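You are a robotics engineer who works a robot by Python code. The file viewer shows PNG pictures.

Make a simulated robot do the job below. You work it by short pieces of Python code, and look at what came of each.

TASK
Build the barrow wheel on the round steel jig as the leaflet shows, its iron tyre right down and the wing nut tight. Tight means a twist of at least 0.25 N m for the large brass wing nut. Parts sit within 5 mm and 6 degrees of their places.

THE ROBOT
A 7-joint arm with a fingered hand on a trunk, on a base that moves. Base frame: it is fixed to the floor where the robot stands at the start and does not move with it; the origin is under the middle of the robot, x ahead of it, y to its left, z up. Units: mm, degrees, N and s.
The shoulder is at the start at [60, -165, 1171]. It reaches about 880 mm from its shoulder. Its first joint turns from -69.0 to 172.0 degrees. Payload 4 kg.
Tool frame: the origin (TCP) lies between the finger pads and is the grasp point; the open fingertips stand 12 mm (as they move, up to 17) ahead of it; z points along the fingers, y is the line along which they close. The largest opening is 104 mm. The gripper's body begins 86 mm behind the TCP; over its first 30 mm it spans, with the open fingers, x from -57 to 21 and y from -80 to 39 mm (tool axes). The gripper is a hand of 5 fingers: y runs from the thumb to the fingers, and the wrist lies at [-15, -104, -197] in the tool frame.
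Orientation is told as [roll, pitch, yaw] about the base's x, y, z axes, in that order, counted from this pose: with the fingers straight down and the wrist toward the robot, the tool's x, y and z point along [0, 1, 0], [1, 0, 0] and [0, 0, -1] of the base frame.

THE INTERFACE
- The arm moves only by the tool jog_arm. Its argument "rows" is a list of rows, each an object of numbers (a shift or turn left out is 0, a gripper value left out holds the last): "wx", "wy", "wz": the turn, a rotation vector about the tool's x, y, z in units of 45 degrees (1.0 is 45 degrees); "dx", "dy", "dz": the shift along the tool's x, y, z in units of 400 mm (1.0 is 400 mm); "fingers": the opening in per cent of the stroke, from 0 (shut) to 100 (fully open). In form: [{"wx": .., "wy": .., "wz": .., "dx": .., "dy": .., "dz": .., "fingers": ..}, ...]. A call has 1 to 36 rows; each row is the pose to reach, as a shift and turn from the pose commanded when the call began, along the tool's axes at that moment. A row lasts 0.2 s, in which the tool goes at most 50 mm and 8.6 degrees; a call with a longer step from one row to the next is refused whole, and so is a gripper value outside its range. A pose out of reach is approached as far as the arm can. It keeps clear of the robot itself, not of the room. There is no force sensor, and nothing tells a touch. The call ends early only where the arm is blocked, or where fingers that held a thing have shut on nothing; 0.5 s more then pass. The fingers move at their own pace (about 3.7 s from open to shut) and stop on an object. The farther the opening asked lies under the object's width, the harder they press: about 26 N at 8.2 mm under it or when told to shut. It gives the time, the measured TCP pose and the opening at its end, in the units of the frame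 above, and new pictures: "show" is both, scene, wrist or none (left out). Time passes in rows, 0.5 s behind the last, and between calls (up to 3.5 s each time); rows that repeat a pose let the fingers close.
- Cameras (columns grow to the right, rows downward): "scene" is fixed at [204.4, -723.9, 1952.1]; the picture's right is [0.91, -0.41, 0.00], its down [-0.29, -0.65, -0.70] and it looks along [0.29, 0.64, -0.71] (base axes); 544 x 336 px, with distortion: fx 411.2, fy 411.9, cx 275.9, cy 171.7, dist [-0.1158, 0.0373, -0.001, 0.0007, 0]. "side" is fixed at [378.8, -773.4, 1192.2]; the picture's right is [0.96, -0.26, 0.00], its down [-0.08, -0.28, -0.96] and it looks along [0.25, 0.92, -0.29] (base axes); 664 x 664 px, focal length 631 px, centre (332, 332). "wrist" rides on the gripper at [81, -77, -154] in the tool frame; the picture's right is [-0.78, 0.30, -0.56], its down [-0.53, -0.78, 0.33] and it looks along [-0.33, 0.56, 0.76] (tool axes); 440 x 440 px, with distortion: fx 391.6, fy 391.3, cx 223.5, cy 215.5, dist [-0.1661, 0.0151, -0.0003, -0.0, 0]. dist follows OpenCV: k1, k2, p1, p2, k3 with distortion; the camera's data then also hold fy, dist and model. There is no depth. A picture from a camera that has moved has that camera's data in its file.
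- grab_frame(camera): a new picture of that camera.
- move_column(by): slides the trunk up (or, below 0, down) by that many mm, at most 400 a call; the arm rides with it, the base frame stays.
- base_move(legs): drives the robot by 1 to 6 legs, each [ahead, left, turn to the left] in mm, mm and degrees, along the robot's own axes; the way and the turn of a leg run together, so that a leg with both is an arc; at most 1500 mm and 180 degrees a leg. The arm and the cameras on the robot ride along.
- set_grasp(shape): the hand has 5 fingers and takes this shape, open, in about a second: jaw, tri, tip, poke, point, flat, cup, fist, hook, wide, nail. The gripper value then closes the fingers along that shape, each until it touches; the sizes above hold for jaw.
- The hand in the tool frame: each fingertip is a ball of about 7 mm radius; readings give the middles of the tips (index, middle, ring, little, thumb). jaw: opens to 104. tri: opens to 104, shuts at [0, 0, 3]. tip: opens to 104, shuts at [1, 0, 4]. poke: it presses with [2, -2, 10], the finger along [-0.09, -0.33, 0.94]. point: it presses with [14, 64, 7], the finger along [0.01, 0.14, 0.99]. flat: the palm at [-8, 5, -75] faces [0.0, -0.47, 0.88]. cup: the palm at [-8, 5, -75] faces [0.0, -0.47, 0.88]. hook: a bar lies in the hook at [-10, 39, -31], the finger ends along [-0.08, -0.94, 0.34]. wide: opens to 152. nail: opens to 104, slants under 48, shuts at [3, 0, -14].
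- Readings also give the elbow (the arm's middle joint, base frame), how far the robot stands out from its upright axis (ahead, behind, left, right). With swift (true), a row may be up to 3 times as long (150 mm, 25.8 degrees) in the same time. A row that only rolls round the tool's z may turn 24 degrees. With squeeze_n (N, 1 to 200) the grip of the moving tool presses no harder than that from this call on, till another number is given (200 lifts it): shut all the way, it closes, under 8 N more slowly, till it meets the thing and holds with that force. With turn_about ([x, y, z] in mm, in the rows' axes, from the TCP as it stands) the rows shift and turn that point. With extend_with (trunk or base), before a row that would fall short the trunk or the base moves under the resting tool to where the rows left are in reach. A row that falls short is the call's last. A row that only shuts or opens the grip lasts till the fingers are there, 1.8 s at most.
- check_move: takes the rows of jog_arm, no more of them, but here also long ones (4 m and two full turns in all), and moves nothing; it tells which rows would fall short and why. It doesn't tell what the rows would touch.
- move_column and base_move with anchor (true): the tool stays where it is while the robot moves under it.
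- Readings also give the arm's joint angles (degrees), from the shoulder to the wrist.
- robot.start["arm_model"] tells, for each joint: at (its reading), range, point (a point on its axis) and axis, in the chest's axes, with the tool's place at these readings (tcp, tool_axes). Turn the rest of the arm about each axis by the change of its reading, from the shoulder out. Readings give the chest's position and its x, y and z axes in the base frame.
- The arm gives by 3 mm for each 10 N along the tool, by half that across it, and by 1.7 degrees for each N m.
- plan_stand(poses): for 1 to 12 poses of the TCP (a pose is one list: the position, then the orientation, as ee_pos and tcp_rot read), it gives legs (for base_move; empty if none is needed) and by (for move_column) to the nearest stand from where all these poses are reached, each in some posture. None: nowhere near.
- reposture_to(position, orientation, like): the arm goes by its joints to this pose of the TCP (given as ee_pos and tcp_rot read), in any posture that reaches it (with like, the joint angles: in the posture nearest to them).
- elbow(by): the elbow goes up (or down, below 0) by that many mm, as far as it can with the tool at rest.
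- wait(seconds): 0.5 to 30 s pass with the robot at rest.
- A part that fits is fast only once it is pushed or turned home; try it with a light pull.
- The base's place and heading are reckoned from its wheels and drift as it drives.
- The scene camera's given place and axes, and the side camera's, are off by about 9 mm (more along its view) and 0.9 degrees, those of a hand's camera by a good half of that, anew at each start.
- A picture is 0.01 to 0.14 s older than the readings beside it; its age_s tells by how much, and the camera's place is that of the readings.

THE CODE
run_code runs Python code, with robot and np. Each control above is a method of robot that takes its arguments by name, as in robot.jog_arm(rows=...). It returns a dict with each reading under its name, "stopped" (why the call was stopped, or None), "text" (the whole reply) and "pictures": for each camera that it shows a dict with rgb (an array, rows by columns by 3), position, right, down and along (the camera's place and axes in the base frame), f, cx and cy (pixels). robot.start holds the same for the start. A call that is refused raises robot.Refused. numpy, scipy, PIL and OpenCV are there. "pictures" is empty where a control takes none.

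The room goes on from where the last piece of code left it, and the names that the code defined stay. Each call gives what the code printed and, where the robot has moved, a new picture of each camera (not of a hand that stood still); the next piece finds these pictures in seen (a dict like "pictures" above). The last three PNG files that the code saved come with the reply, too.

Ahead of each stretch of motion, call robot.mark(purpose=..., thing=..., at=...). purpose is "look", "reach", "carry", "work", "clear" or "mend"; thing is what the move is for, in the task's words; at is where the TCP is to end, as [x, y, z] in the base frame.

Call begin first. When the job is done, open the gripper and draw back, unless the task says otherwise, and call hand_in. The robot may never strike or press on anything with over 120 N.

Request:
begin()

```text
The code runs in /workdir/runs/start0.
time: 0.0
ee_pos: [412.4, -336.4, 1114.4]
tcp_rot: [0.0, 0.1, 0.0]
gripper_width: 103.9
shape: jaw
fingertips: [[5.7, 58.6, 3.1], [-10.1, 59.5, 4.2], [-28.4, 58.7, 0.1], [-43.6, 57.4, -19.2], [0.3, -58.4, 2.2]]
joint angles: [84.0, 92.7, -55.0, 125.5, -93.3, 82.5, -146.5]
elbow: [61.1, -503.8, 1185.3]
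trunk travel left (down, up): [-666.0, 244.0]
robot x, y, heading: [-0.5, 1.3, 0.2]
stands out: [489.0, 240.0, 240.0, 577.0]
chest position: [1.7, -3.9, 1170.5]
chest axes: [[1.0, 0.0, -0.0011], [0.0, 1.0, 0.0038], [0.0011, -0.0038, 1.0]]
at 0 s; pictures: scene, wrist, side
```

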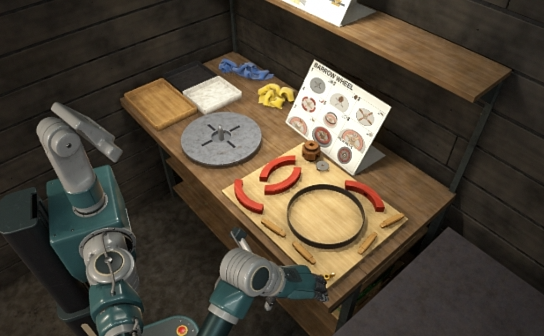

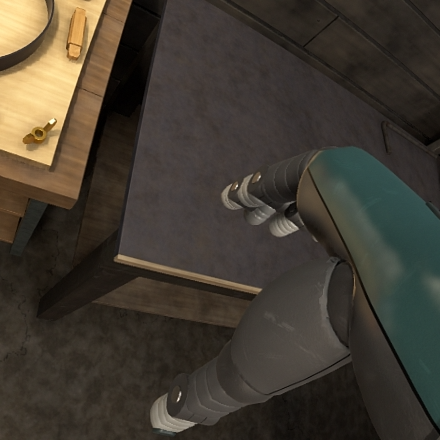

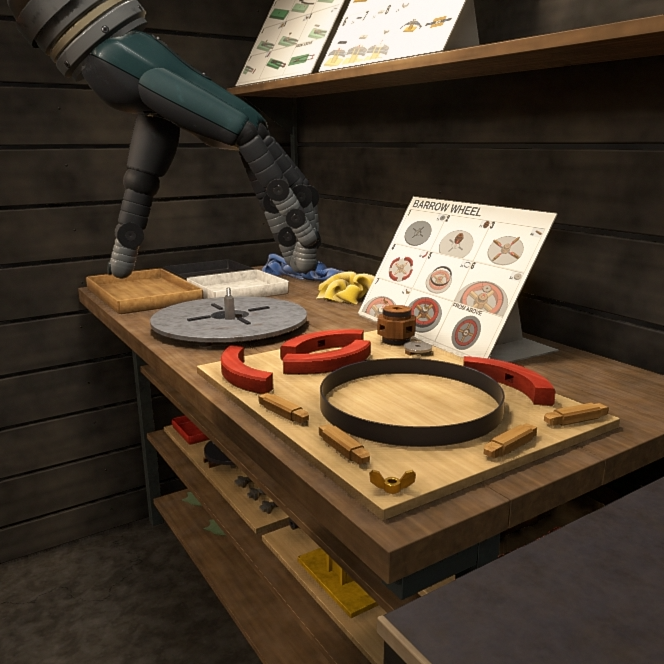

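```python
from PIL import Image
import cv2, json
print(robot.start.keys())
print(robot.start['text'])
print(robot.start['arm_model'])
P=robot.start['pictures']
for k,v in P.items(): print(k,{a:b for a,b in v.items() if a!='rgb'})
def crop(p,box,s,name):
    im=Image.fromarray(p['rgb'] if isinstance(p,dict) else p).crop(box); im=im.resize((int(im.width*s),int(im.height*s)),Image.LANCZOS); im.save(name)
crop(P['side'],(350,185,570,370),5,'a.png')
crop(P['scene'],(275,50,405,180),8,'b.png')
crop(P['side'],(130,260,640,520),2.5,'c.png')
```

```text
dict_keys(['stopped', 'text', 'time', 'ee_pos', 'tcp_rot', 'gripper_width', 'shape', 'fingertips', 'joint angles', 'elbow', 'trunk travel left (down, up)', 'robot x, y, heading', 'stands out', 'chest position', 'chest axes', 'pictures', 'arm_model'])
time: 0.0
ee_pos: [412.4, -336.4, 1114.4]
tcp_rot: [0.0, 0.1, 0.0]
gripper_width: 103.9
shape: jaw
fingertips: [[5.7, 58.6, 3.1], [-10.1, 59.5, 4.2], [-28.4, 58.7, 0.1], [-43.6, 57.4, -19.2], [0.3, -58.4, 2.2]]
joint angles: [84.0, 92.7, -55.0, 125.5, -93.3, 82.5, -146.5]
elbow: [61.1, -503.8, 1185.3]
trunk travel left (down, up): [-666.0, 244.0]
robot x, y, heading: [-0.5, 1.3, 0.2]
stands out: [489.0, 240.0, 240.0, 577.0]
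chest position: [1.7, -3.9, 1170.5]
chest axes: [[1.0, 0.0, -0.0011], [0.0, 1.0, 0.0038], [0.0011, -0.0038, 1.0]]
{'at': [84.02, 92.75, -55.03, 125.54, -93.26, 82.49, -146.5], 'range': [[-66.0, 170.0], [-23.0, 147.0], [-147.0, 147.0], [2.0, 144.0], [-164.0, 164.0], [-115.0, 115.0], [-172.0, 172.0]], 'point': [[58.8, -90.6, 0.3], [58.8, -160.6, 0.6], [53.9, -262.5, 1.5], [60.0, -501.0, 13.2], [145.0, -461.3, 59.0], [305.6, -341.6, 143.9], [338.8, -341.9, 100.1]], 'axis': [[0.0, -1.0, 0.0038], [-0.1031, -0.0037, -0.9947], [-0.0477, -0.9988, 0.0087], [-0.485, 0.0307, 0.874], [0.7383, 0.5501, 0.3903], [-0.4405, 0.8314, -0.3387], [0.6029, -0.0056, -0.7978]], 'slides': [False, False, False, False, False, False, False], 'tcp': [410.3, -328.0, -53.3], 'tool_axes': [[-0.0001, 1.0, -0.0071], [1.0, 0.0001, 0.0013], [0.0013, -0.0071, -1.0]]}
scene {'position': array([ 204.4, -723.9, 1952.1]), 'right': array([ 0.9114, -0.4116,  0.    ]), 'down': array([-0.2926, -0.648 , -0.7032]), 'along': array([ 0.2894,  0.6409, -0.711 ]), 'f': 411.2, 'cx': 275.9, 'cy': 171.7, 'fy': 411.9, 'dist': array([-0.1158,  0.0373, -0.001 ,  0.0007,  0.    ]), 'model': 'radial', 'age_s': 0.039}
wrist {'position': array([ 336.8, -254.3, 1268.5]), 'right': array([ 0.2948, -0.7775,  0.5555]), 'down': array([-0.7781, -0.5328, -0.3328]), 'along': array([ 0.5547, -0.3342, -0.762 ]), 'f': 391.6, 'cx': 223.5, 'cy': 215.5, 'fy': 391.3, 'dist': array([-0.1661,  0.0151, -0.0003, -0.    ,  0.    ]), 'model': 'radial', 'age_s': 0.037}
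side {'position': array([ 378.8, -773.4, 1192.2]), 'right': array([ 0.9647, -0.2634,  0.    ]), 'down': array([-0.0751, -0.275 , -0.9585]), 'along': array([ 0.2525,  0.9246, -0.2851]), 'f': 631.0, 'cx': 332.0, 'cy': 332.0, 'age_s': 0.035}
at 0 s; pictures: a.png, b.png, c.png
```

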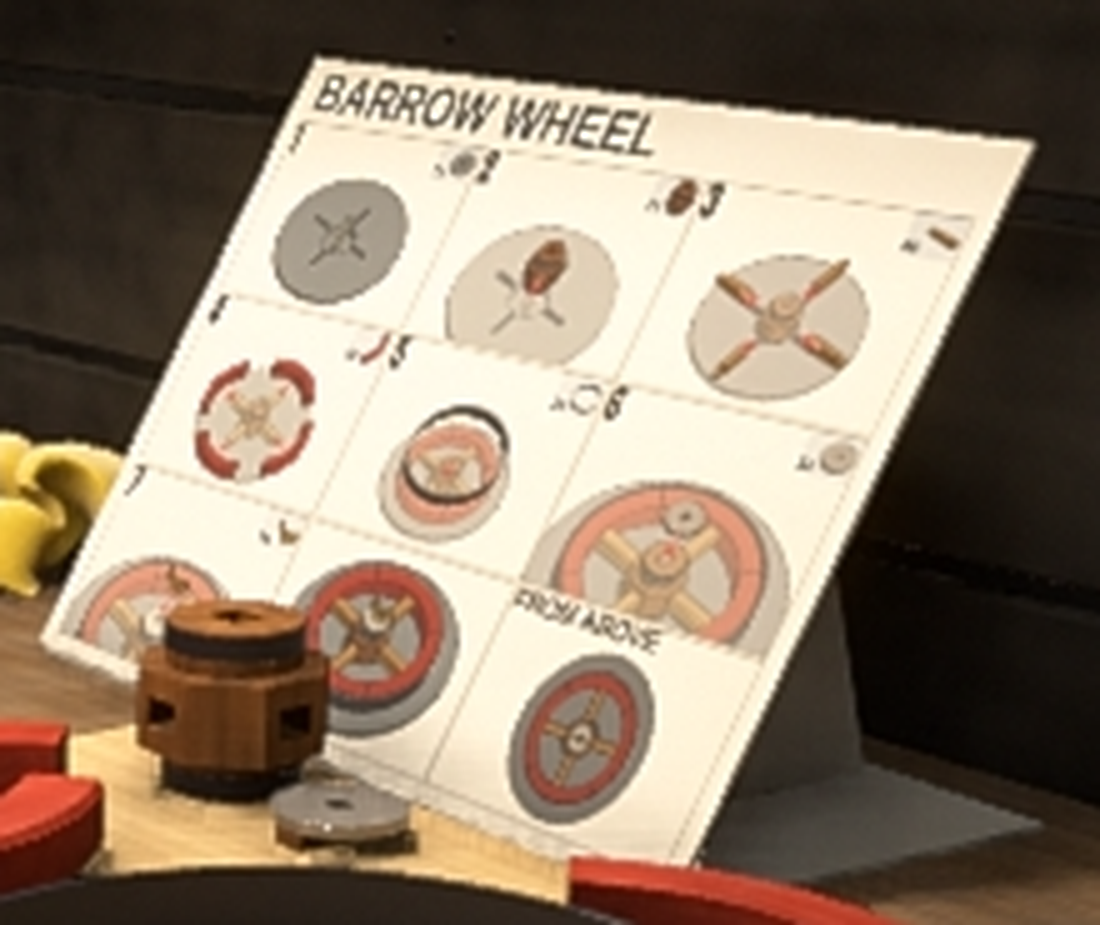

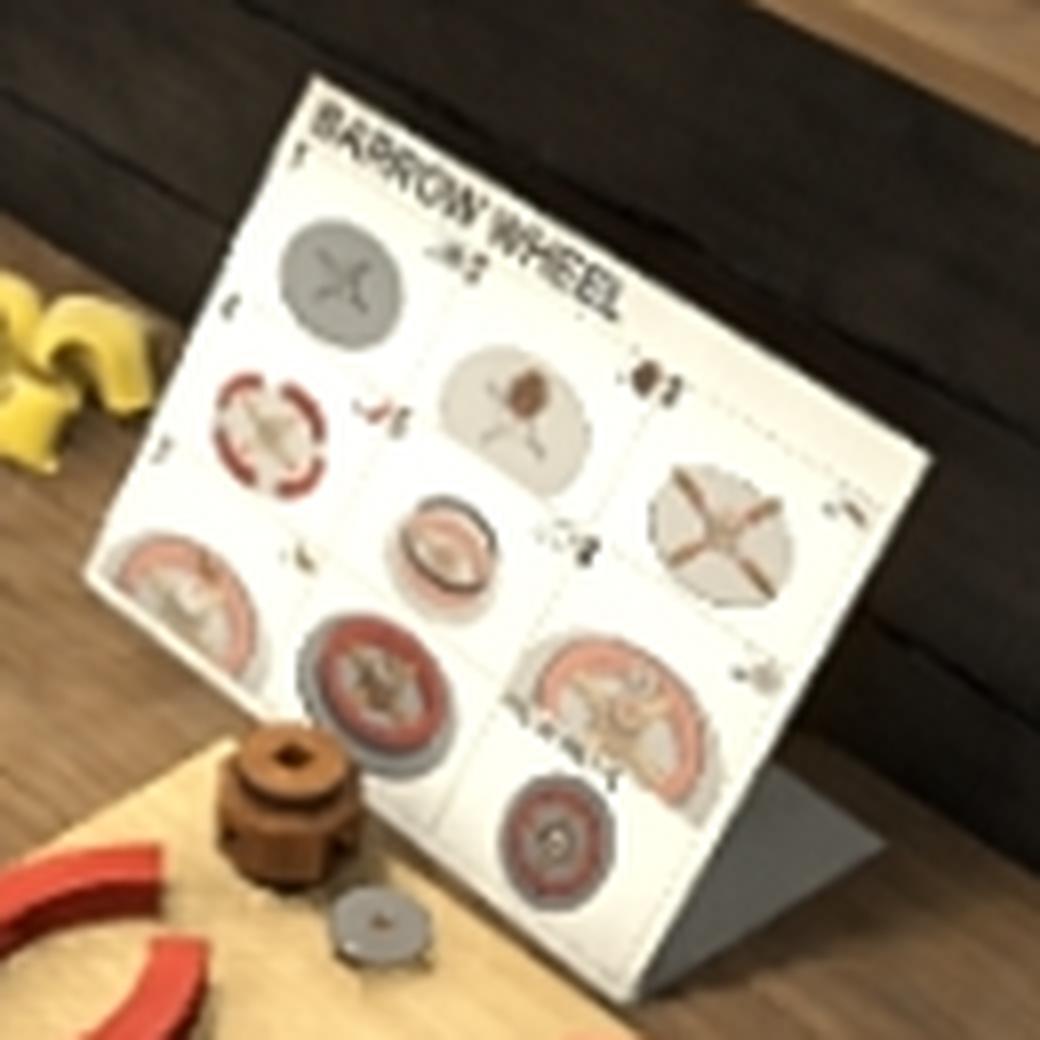

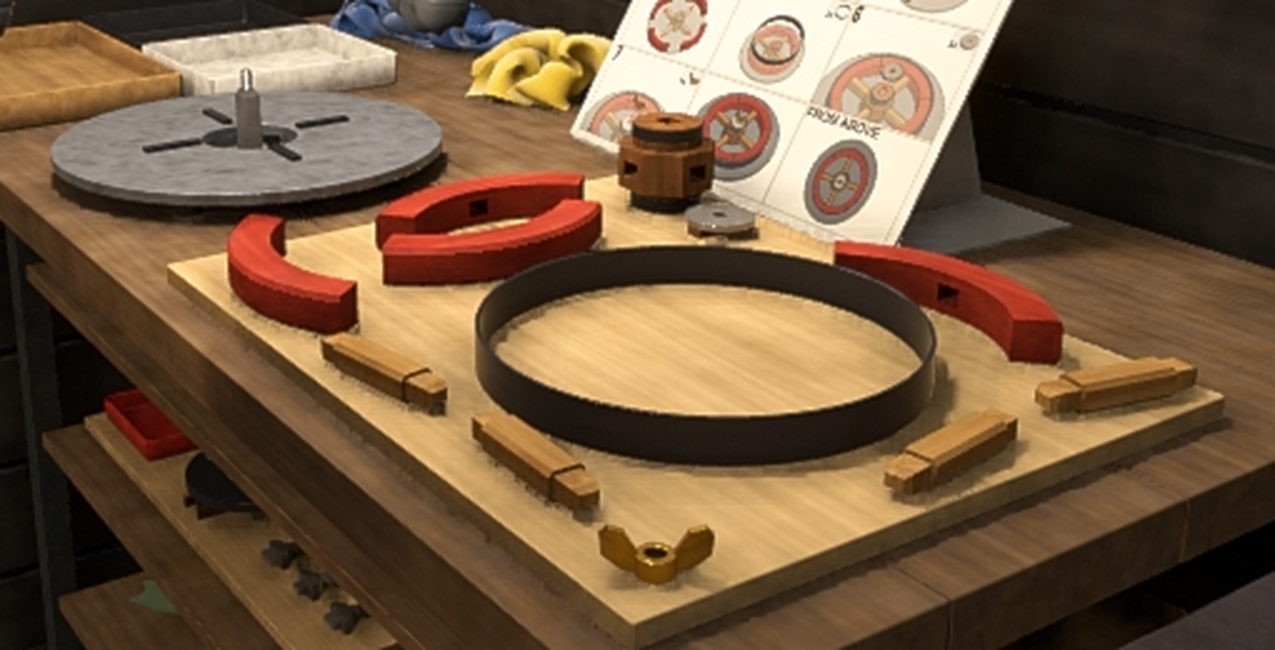

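```python
from scipy.spatial.transform import Rotation as Rot
from scipy.optimize import least_squares
fr={c:[robot.grab_frame(camera=c)['pictures'][c] for i in range(6)] for c in ['scene','side','wrist']}
AV={}
for c in fr:
    a=np.array([f['rgb'] for f in fr[c]]).astype(float)
    print(c,a.std(0).mean())
    AV[c]=dict(fr[c][0]); AV[c]['rgb']=a.mean(0).round().astype(np.uint8)
crop(AV['side'],(140,270,320,360),7,'a.png')
crop(AV['side'],(245,380,430,505),7,'b.png')
crop(AV['scene'],(170,100,420,300),5,'c.png')
```

```text
scene 0.6719469852818137
side 0.6610296101354443
wrist 2.3401005099382535
at 0 s; pictures: a.png, b.png, c.png
```

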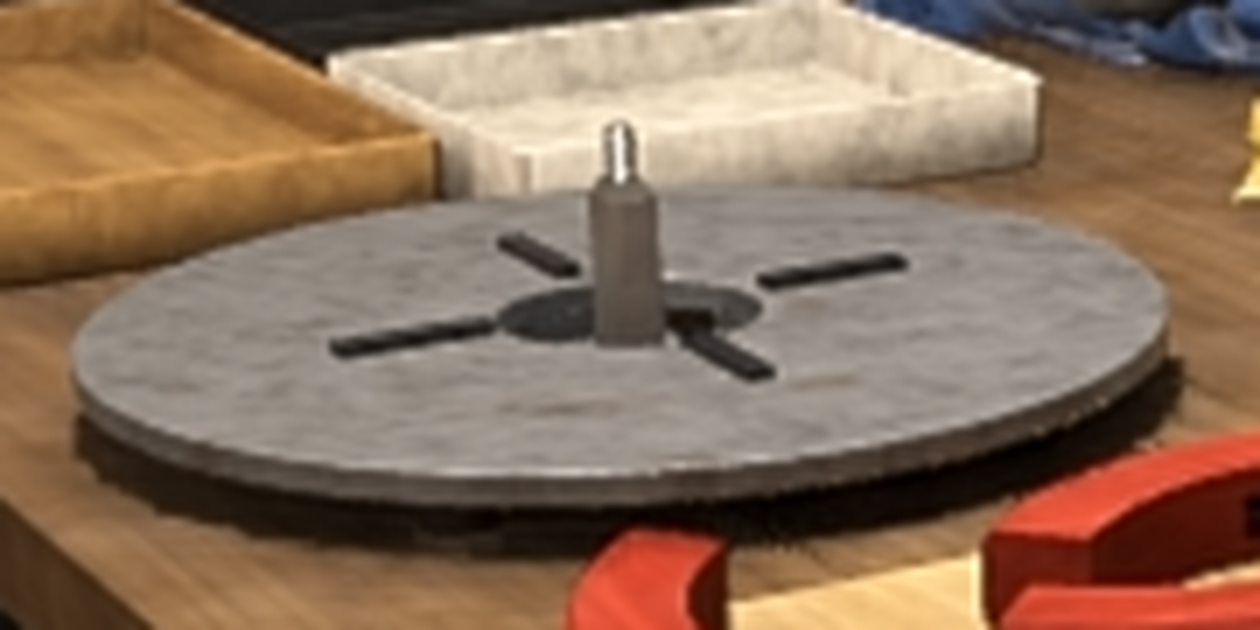

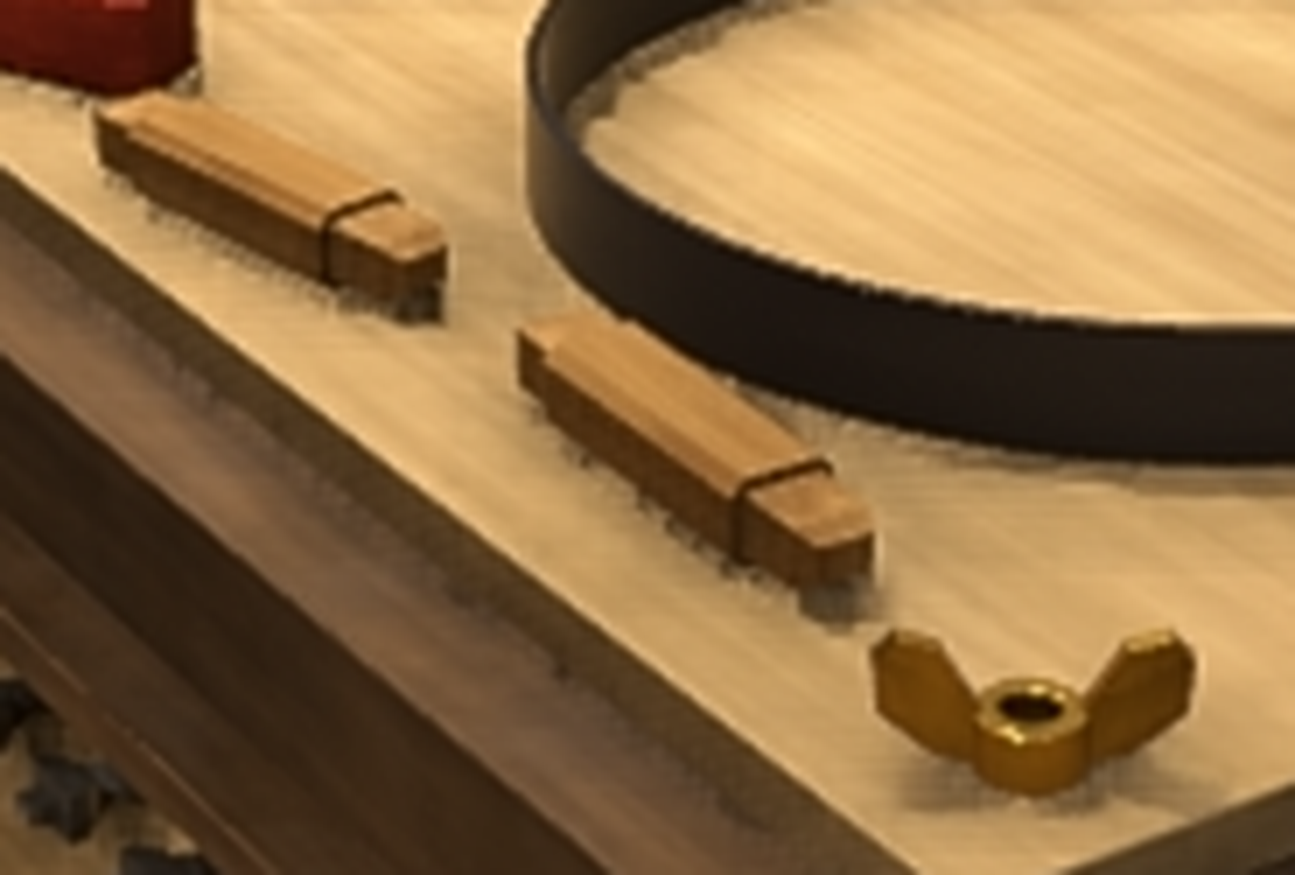

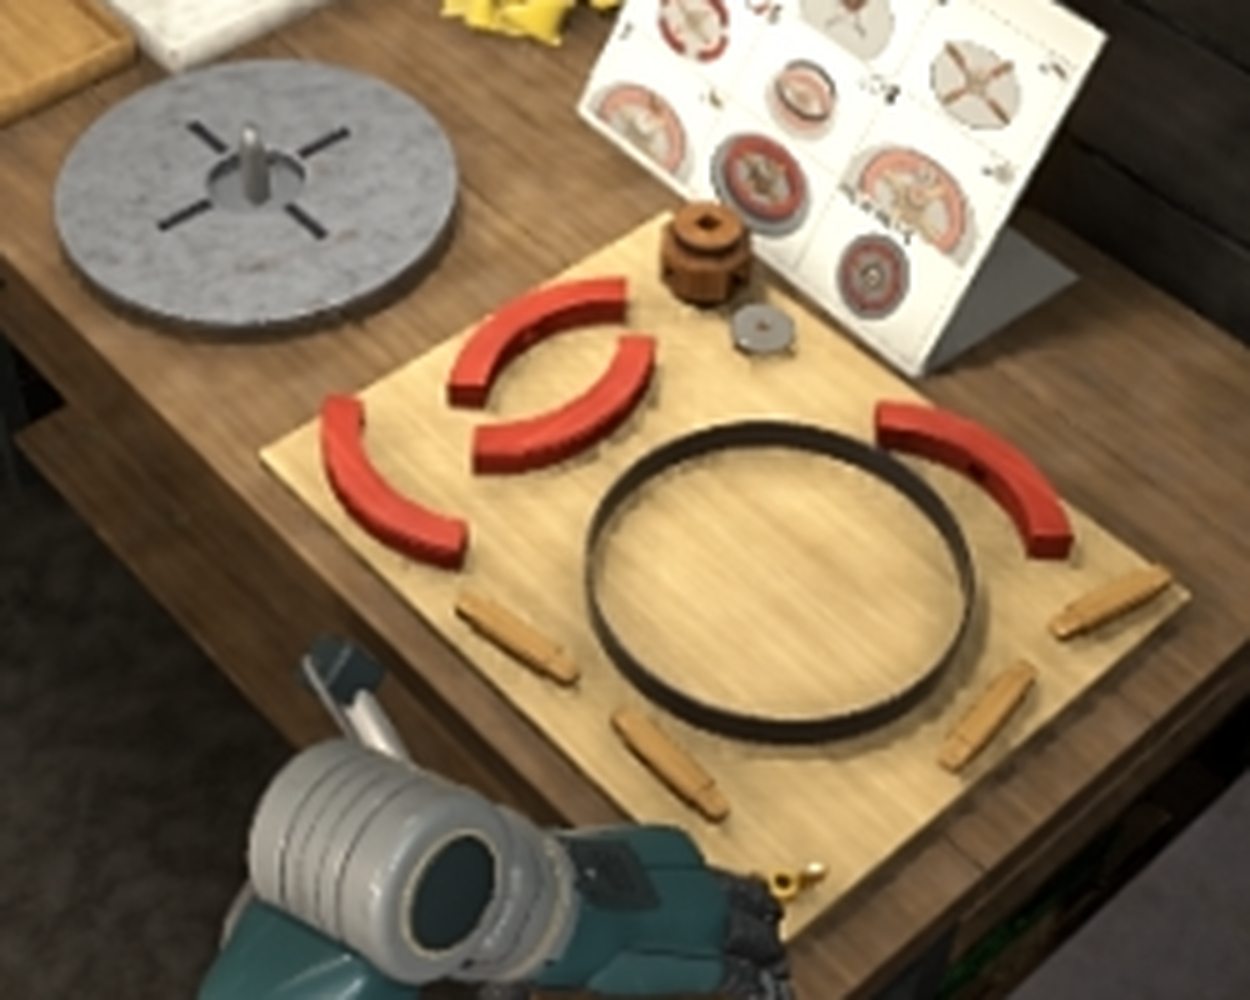

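```python
from PIL import ImageDraw
def camR(c): return np.array([c['right'],c['down'],c['along']],float)
def proj(c,Pw):
    Pw=np.atleast_2d(np.array(Pw,float)); q=(Pw-c['position'])@camR(c).T
    x=q[:,0]/q[:,2]; y=q[:,1]/q[:,2]
    if 'dist' in c and c['dist'] is not None:
        k1,k2,p1,p2,k3=c['dist']; r2=x*x+y*y; f=1+k1*r2+k2*r2**2+k3*r2**3
        x,y=x*f+2*p1*x*y+p2*(r2+2*x*x), y*f+p1*(r2+2*y*y)+2*p2*x*y
    return np.stack([c['f']*x+c['cx'],c.get('fy',c['f'])*y+c['cy']],1)
def ray(c,uv):
    uv=np.atleast_2d(np.array(uv,float))
    xd=(uv[:,0]-c['cx'])/c['f']; yd=(uv[:,1]-c['cy'])/c.get('fy',c['f']); x=xd.copy(); y=yd.copy()
    if 'dist' in c and c['dist'] is not None:
        k1,k2,p1,p2,k3=c['dist']
        for i in range(30):
            r2=x*x+y*y; f=1+k1*r2+k2*r2**2+k3*r2**3
            x,y=(xd-2*p1*x*y-p2*(r2+2*x*x))/f,(yd-p1*(r2+2*y*y)-2*p2*x*y)/f
    d=np.stack([x,y,np.ones_like(x)],1)@camR(c)
    return d/np.linalg.norm(d,axis=1,keepdims=True)
def onz(c,uv,z):
    d=ray(c,uv); t=(z-c['position'][2])/d[:,2]; return np.squeeze(c['position']+d*t[:,None])
def tri(obs):
    A=np.zeros((3,3));b=np.zeros(3)
    for c,uv in obs:
        d=ray(c,uv)[0]; M=np.eye(3)-np.outer(d,d); A+=M; b+=M@c['position']
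    X=np.linalg.solve(A,b); return X,[ (proj(c,X)[0]-uv).round(1) for c,uv in obs]
def zoom(p,box,s,name,pts=None,lines=None,step=10,gam=1.0,grid=False):
    # pixel coords: pixel centre = integer
    rgb=p['rgb'] if isinstance(p,dict) else p
    if gam!=1: rgb=(255*(rgb/255.)**gam).astype(np.uint8)
    box=[int(round(b)) for b in box]
    im=Image.fromarray(rgb).crop(box); im=im.resize((int(im.width*s),int(im.height*s)),Image.BICUBIC)
    d=ImageDraw.Draw(im,'RGBA'); T=lambda u,v:((u-box[0]+.5)*s,(v-box[1]+.5)*s)
    for u in range(-(-box[0]//step)*step,box[2],step):
        x,_=T(u,0); d.line([(x,0),(x,8)],fill=(0,255,255,255)); d.text((x+2,8),str(u),fill=(0,255,255,255))
        for v in range(-(-box[1]//step)*step,box[3],step):
            x,y=T(u,v)
            if grid: d.line([(x-2,y),(x+2,y)],fill=(0,255,255,160)); d.line([(x,y-2),(x,y+2)],fill=(0,255,255,160))
    for v in range(-(-box[1]//step)*step,box[3],step):
        _,y=T(0,v); d.line([(0,y),(8,y)],fill=(0,255,255,255)); d.text((10,y-5),str(v),fill=(0,255,255,255))
    if lines is not None:
        for L in lines: d.line([T(*q) for q in L],fill=(0,255,0,200),width=1)
    if pts is not None:
        for q in pts:
            x,y=T(*q); d.ellipse([x-3,y-3,x+3,y+3],outline=(0,0,255,255))
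    im.save(name); return im
def unz(xy,box,s): return np.array(xy,float)/s+np.array(box[:2])-.5
np.set_printoptions(precision=2,suppress=True,linewidth=160)
sc,sd,wr=AV['scene'],AV['side'],AV['wrist']
S=lambda x,y:unz((x,y),(170,100),5)
D=lambda x,y:unz((x,y),(130,260),2.5)
for n,a,b in [('boardNL',S(260,456),D(167,266)),('boardFR',S(1190,594),D(1223,396)),('stud',S(250,126),unz((620,122),(140,270),7)),('hubtop',S(708,222),D(668,120)),('washer',S(763,326),D(719,212)),('nut',S(783,882),unz((1031,707),(245,380),7)),('leafTL',unz((314,74),(275,50),8),unz((317,57),(350,185),5)),('leafTR',unz((932,460),(275,50),8),unz((1036,143),(350,185),5))]:
    print(n,*tri([(sc,a),(sd,b)]))
zoom(wr,(0,0,140,220),5,'a.png')
zoom(sd,(360,295,450,365),12,'b.png')
zoom(sd,(455,345,630,470),7,'c.png')
```

```text
boardNL [431.03 281.28 826.86] [array([-1.9,  1. ]), array([ 4.4, -1.4])]
boardFR [ 978.29 -107.55  831.14] [array([-2.1,  0. ]), array([ 5.6, -0.4])]
stud [522.22 557.92 902.67] [array([-2.3,  1.1]), array([ 4.7, -1.4])]
hubtop [809.67 307.43 898.78] [array([-2.2,  0.6]), array([ 4.6, -1.1])]
washer [822.52 234.17 847.13] [array([-2.2,  0.6]), array([ 4.8, -1.1])]
nut [ 609.92 -191.73  836.82] [array([-1.2,  0.4]), array([ 3.3, -0.8])]
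leafTL [ 955.89  591.87 1082.57] [array([-3. ,  0.8]), array([ 5.5, -1.4])]
leafTR [1057.88  191.76 1079.79] [array([-2.9,  0.3]), array([ 6.1, -1.3])]
at 0 s; pictures: a.png, b.png, c.png
```

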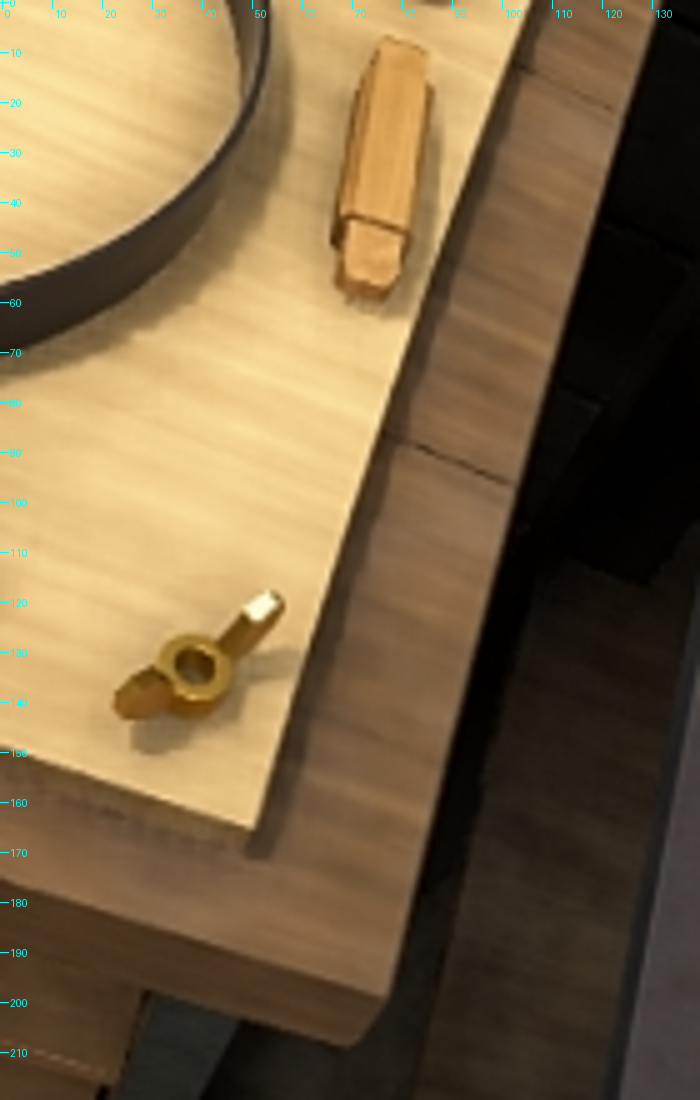

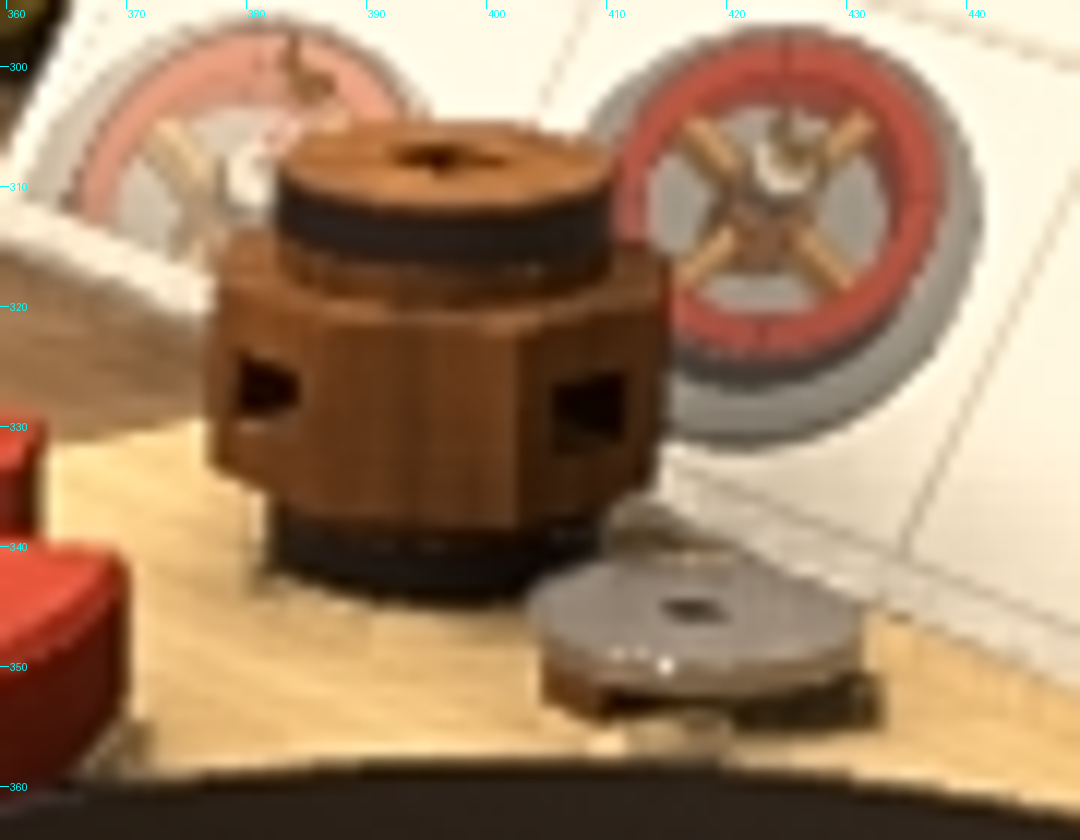

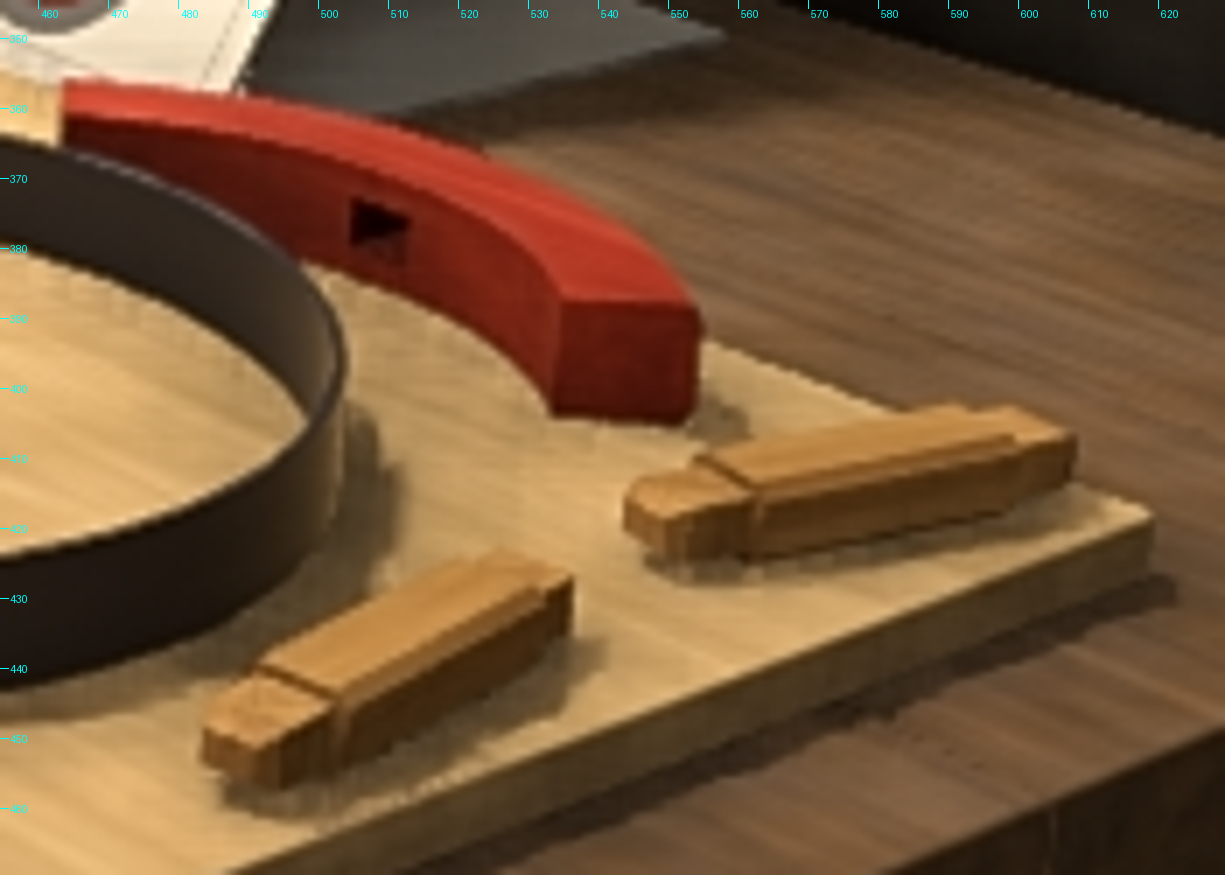

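```python
zoom(sd,(90,150,340,300),5,'a.png',gam=0.6)
zoom(wr,(130,130,370,440),3.5,'b.png',gam=0.7,step=20)
zoom(sc,(0,0,544,336),2.5,'c.png',gam=0.6,step=20)
```

```text
at 0 s; pictures: a.png, b.png, c.png
```

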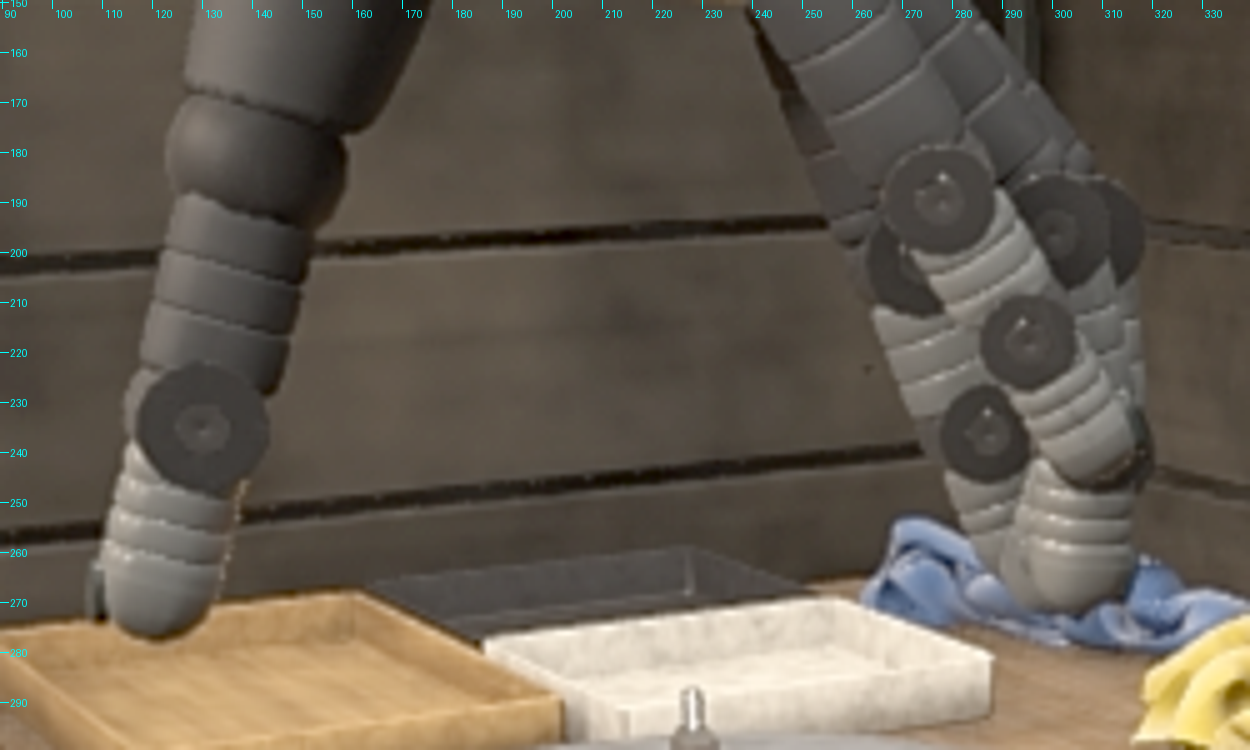

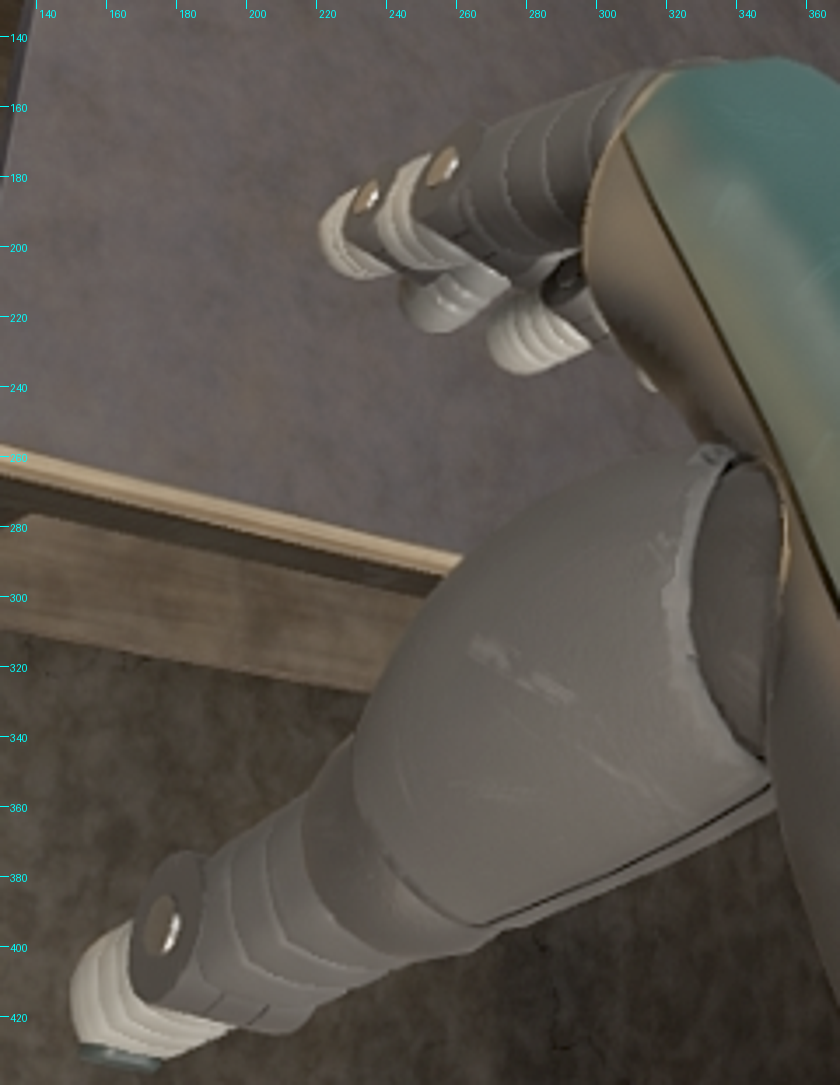

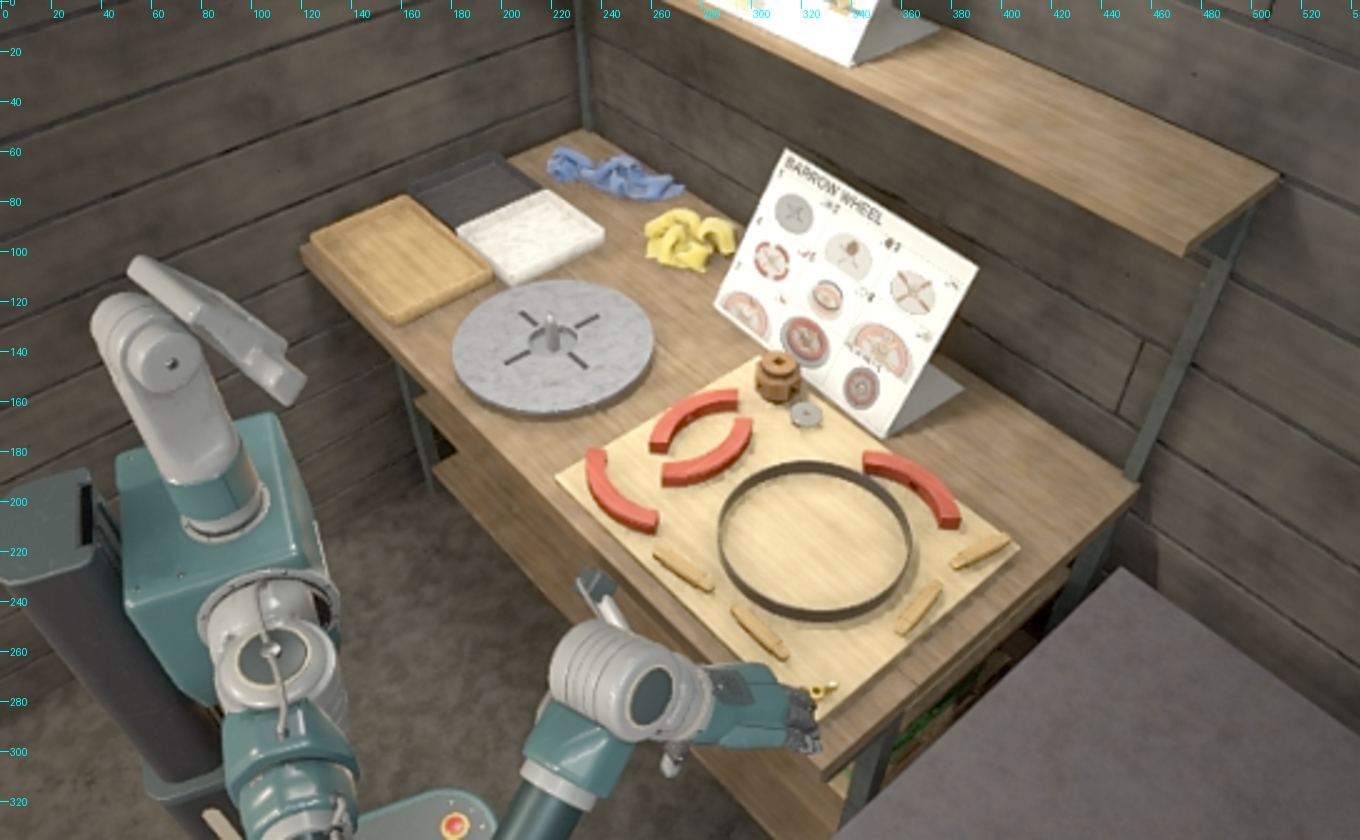

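```python
R0=np.array([[0,1,0],[1,0,0],[0,0,-1.]]).T
def Rof(rpy): return Rot.from_euler('xyz',rpy,degrees=True).as_matrix()@R0
def rpyof(R): return Rot.from_matrix(R@R0.T).as_euler('xyz',degrees=True)
def adj(c,d):
    c2=dict(c); Rc=camR(c); c2['position']=c['position']+Rc.T@d[:3]
    Rn=Rot.from_rotvec(np.radians(d[3:6])).as_matrix().T@Rc
    c2['right'],c2['down'],c2['along']=Rn; return c2
st=robot.start; p0=np.array(st['ee_pos']); Rt=Rof(st['tcp_rot']); tips=np.array(st['fingertips'])@Rt.T+p0
print(proj(sd,tips)); print(proj(wr,tips))
print('cam in tool',Rt.T@(wr['position']-p0), camR(wr)@Rt)
Z=lambda x,y:unz((x,y),(0,0),2.5)
W=lambda x,y:unz((x,y),(0,0),5)
LM={'boardNL':{'sc':S(260,456),'sd':D(167,266)},'boardFR':{'sc':S(1190,594),'sd':unz((1155,514),(455,345),7)},
'boardNR':{'sd':D(636,627),'wr':W(254,829)},
'stud':{'sc':S(250,126),'sd':unz((620,122),(140,270),7)},'hubtop':{'sc':S(708,222),'sd':unz((443,159),(360,295),12)},'washer':{'sc':S(763,326),'sd':unz((694,608),(360,295),12)},
'nut':{'sc':S(783,882),'sd':unz((1031,707),(245,380),7),'wr':W(194,665)},'leafTL':{'sc':unz((314,74),(275,50),8),'sd':unz((317,57),(350,185),5)},'leafTR':{'sc':unz((932,460),(275,50),8),'sd':unz((1036,143),(350,185),5)},
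'tabNR':{'sc':Z(825,771),'sd':np.array([389.5,553.]),'wr':W(386,997)},
'tabNL':{'sc':Z(301,249),'sd':np.array([78.5,288.5])},
'railA':{'sc':S(160,227),'sd':unz((335,347),(140,270),7)},'railB':{'sc':S(324,237),'sd':unz((762,375),(140,270),7)},'railC':{'sc':S(349,131),'sd':unz((903,260),(140,270),7)},'railD':{'sc':S(190,123),'sd':unz((508,236),(140,270),7)},
'trayR':{'sc':Z(604,230),'sd':unz((993,657),(90,150),5)},
}
names=list(LM); X0=np.array([tri([({'sc':sc,'sd':sd,'wr':wr}[k],v) for k,v in LM[n].items()])[0] for n in names])
def res(x):
    C={'sc':adj(sc,x[0:6]),'sd':adj(sd,x[6:12]),'wr':adj(wr,x[12:18])}; X=x[18:].reshape(-1,3); r=[]
    for i,n in enumerate(names):
        for k,v in LM[n].items(): r+=list((proj(C[k],X[i])[0]-v)/.5)
    r+=list(x[0:3]/[5,5,8])+list(x[3:6]/.55)+list(x[6:9]/[5,5,8])+list(x[9:12]/.55)+list(x[12:15]/[3,3,4])+list(x[15:18]/.3)
    r+=list((proj(C['sd'],tips[4])[0]-[120.7,266.5])/1.5)+list((proj(C['sd'],tips[2])[0]-[305,261.5])/2)
    r+=list((proj(C['wr'],tips[[0,1,2,4]])-[[233,196.5],[255.5,212.5],[280,224.5],[166,412]]).ravel()/2)
    g=lambda n:X[names.index(n)]
    r+=[(g('boardNL')[2]-g('boardFR')[2])/.3,(g('boardNL')[2]-g('boardNR')[2])/.3,(g('tabNL')[2]-g('tabNR')[2])/.3]+[(g('railA')[2]-g('rail'+k)[2])/.3 for k in 'BCD']
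    return np.array(r)
o=least_squares(res,np.r_[np.zeros(18),X0.ravel()],loss='soft_l1'); print(o.x[:18].reshape(3,6),o.cost); print(o.fun.round(1))
for n,X in zip(names,o.x[18:].reshape(-1,3)): print(n,X)
dsc,dsd,dwr=o.x[:6],o.x[6:12],o.x[12:18]
SC,SD=adj(sc,dsc),adj(sd,dsd)
```

```text
[[293.69 261.34]
 [299.65 266.71]
 [304.3  265.62]
 [307.29 240.1 ]
 [123.42 269.31]]
[[244.11 195.3 ]
 [264.09 209.85]
 [291.19 225.23]
 [332.96 230.3 ]
 [180.19 411.96]]
cam in tool [  82.1   -75.87 -153.97] [[-0.78  0.29 -0.56]
 [-0.53 -0.78  0.33]
 [-0.33  0.56  0.76]]
[[-0.85 -0.57  0.82  0.03 -0.61 -0.46]
 [-2.41 -0.03  4.43 -0.35  0.24  0.45]
 [ 5.32 -0.11 -0.59  0.14  0.19  0.01]] 6.120867255427944
[ 0.  -0.3 -0.   0.2  0.6  0.1 -0.2 -0.  -0.2  0.1  0.2 -0.2  0.2 -0.1 -0.1  0.  -0.1  0.   0.  -0.  -0.2  0.   0.1 -0.   0.9  0.4  0.  -0.2 -0.3  0.1 -0.4
  0.1  0.2 -0.  -0.3  0.   0.1 -0.  -0.9 -0.3  0.1  0.1  0.2 -0.1 -0.2  0.2  0.1 -0.1  0.  -0.1 -0.   0.1  0.3  0.1 -0.1 -0.2 -0.3  0.2  0.2 -0.1  0.3 -0.4
 -0.2  0.3 -0.   0.   0.  -0.  -0.2 -0.1  0.1  0.1 -1.1 -0.8 -0.5 -0.   0.6 -0.6  0.4  0.8  1.8 -0.  -0.1  0.5  0.6  0.   0.4 -0.1 -0.3 -0.1  0.2 -0.  -1.
 -0.8  0.4  0.9  0.2  0.2  0.   0.  -0.   0.   0.  -0. ]
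boardNL [427.   303.78 811.79]
boardFR [988.63 -87.89 811.79]
boardNR [ 587.75 -214.48  811.78]
stud [519.99 589.47 885.86]
hubtop [814.36 336.54 879.89]
washer [828.96 263.54 825.22]
nut [ 609.87 -179.54  824.73]
leafTL [ 966.05  632.58 1064.8 ]
leafTR [1069.23  219.21 1064.09]
tabNR [ 575.55 -265.14  796.43]
tabNL [ 156.06 1093.35  796.43]
railA [427.58 565.83 826.89]
railB [548.3  498.34 826.87]
railC [612.9  620.04 826.88]
railD [491.02 688.37 826.9 ]
trayR [707.85 854.98 831.96]
at 0 s; pictures: none, as the robot has not moved
```

```python
TH=np.radians(17.2); U=np.array([np.cos(TH),np.sin(TH),0]); V=np.array([-np.sin(TH),np.cos(TH),0]); ZZ=np.array([0,0,1.])
def uv2w(u,v,z=0): return u*U+v*V+z*ZZ
def w2uv(p): p=np.array(p,float); return np.array([p[:2]@U[:2],p[:2]@V[:2]])
def ortho(c,xr,yr,z,s,name,step=50,gam=1.0,lines=None):
    # picture: up=+x, left=+y
    H=int((xr[1]-xr[0])*s);Wd=int((yr[1]-yr[0])*s)
    X,Y=np.meshgrid(xr[1]-(np.arange(H)+.5)/s,yr[1]-(np.arange(Wd)+.5)/s,indexing='ij')
    Pw=np.stack([X.ravel(),Y.ravel(),np.full(X.size,z)],1)
    q=proj(c,Pw); dd=Pw-c['position']; bad=(dd@c['along'])/np.linalg.norm(dd,axis=1)<0.68; q[bad]=-10
    q=q.astype(np.float32).reshape(H,Wd,2)
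    rgb=c['rgb'] if gam==1 else (255*(c['rgb']/255.)**gam).astype(np.uint8)
    a=cv2.remap(rgb,q[...,0],q[...,1],cv2.INTER_CUBIC)
    im=Image.fromarray(a); d=ImageDraw.Draw(im,'RGBA')
    T=lambda x,y:((yr[1]-y)*s,(xr[1]-x)*s)
    xs=range(int(-(-xr[0]//step)*step),int(xr[1]),step); ys=range(int(-(-yr[0]//step)*step),int(yr[1]),step)
    for x in xs:
        d.text((0,T(x,0)[1]-5),str(x),fill=(0,255,255,255))
        for y in ys:
            a_,b_=T(x,y); d.line([(a_-3,b_),(a_+3,b_)],fill=(0,255,255,200)); d.line([(a_,b_-3),(a_,b_+3)],fill=(0,255,255,200))
    for y in ys: d.text((T(0,y)[0]-8,0),str(y),fill=(0,255,255,255))
    if lines is not None:
        for L in lines: d.line([T(q[0],q[1]) for q in L],fill=(0,255,0,200))
    if name: im.save(name)
    return a
ortho(SC,(340,1100),(-280,800),830,1.2,'a.png')
ortho(SD,(340,1100),(-280,800),830,1.2,'b.png')
print(tri([(SC,Z(1185,248)),(SD,np.array([664,20.]))]))
for z in [1250,1300,1350]: print(z,w2uv(onz(SC,Z(1185,248),z)),w2uv(onz(SC,Z(1281,177),z)),w2uv(onz(SD,[660,20],z)),w2uv(onz(SD,[230,89],z)))
print(w2uv(onz(SC,Z(1138,483),796.4)))
```

```text
(array([ 998.98, -109.24, 1333.7 ]), [array([-13.8,   0.4]), array([ 33.1, -12. ])])
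1250 [1084.88 -378.77] [1342.32 -379.29] [ 474.72 -634.04] [ 467.18 -105.37]
1300 [1006.26 -405.26] [1245.36 -405.74] [ 763.82 -454.56] [749.88 521.9 ]
1350 [ 927.64 -431.75] [1148.41 -432.2 ] [1052.91 -275.08] [1032.59 1149.17]
[1170.9  -417.19]
at 0 s; pictures: a.png, b.png
```

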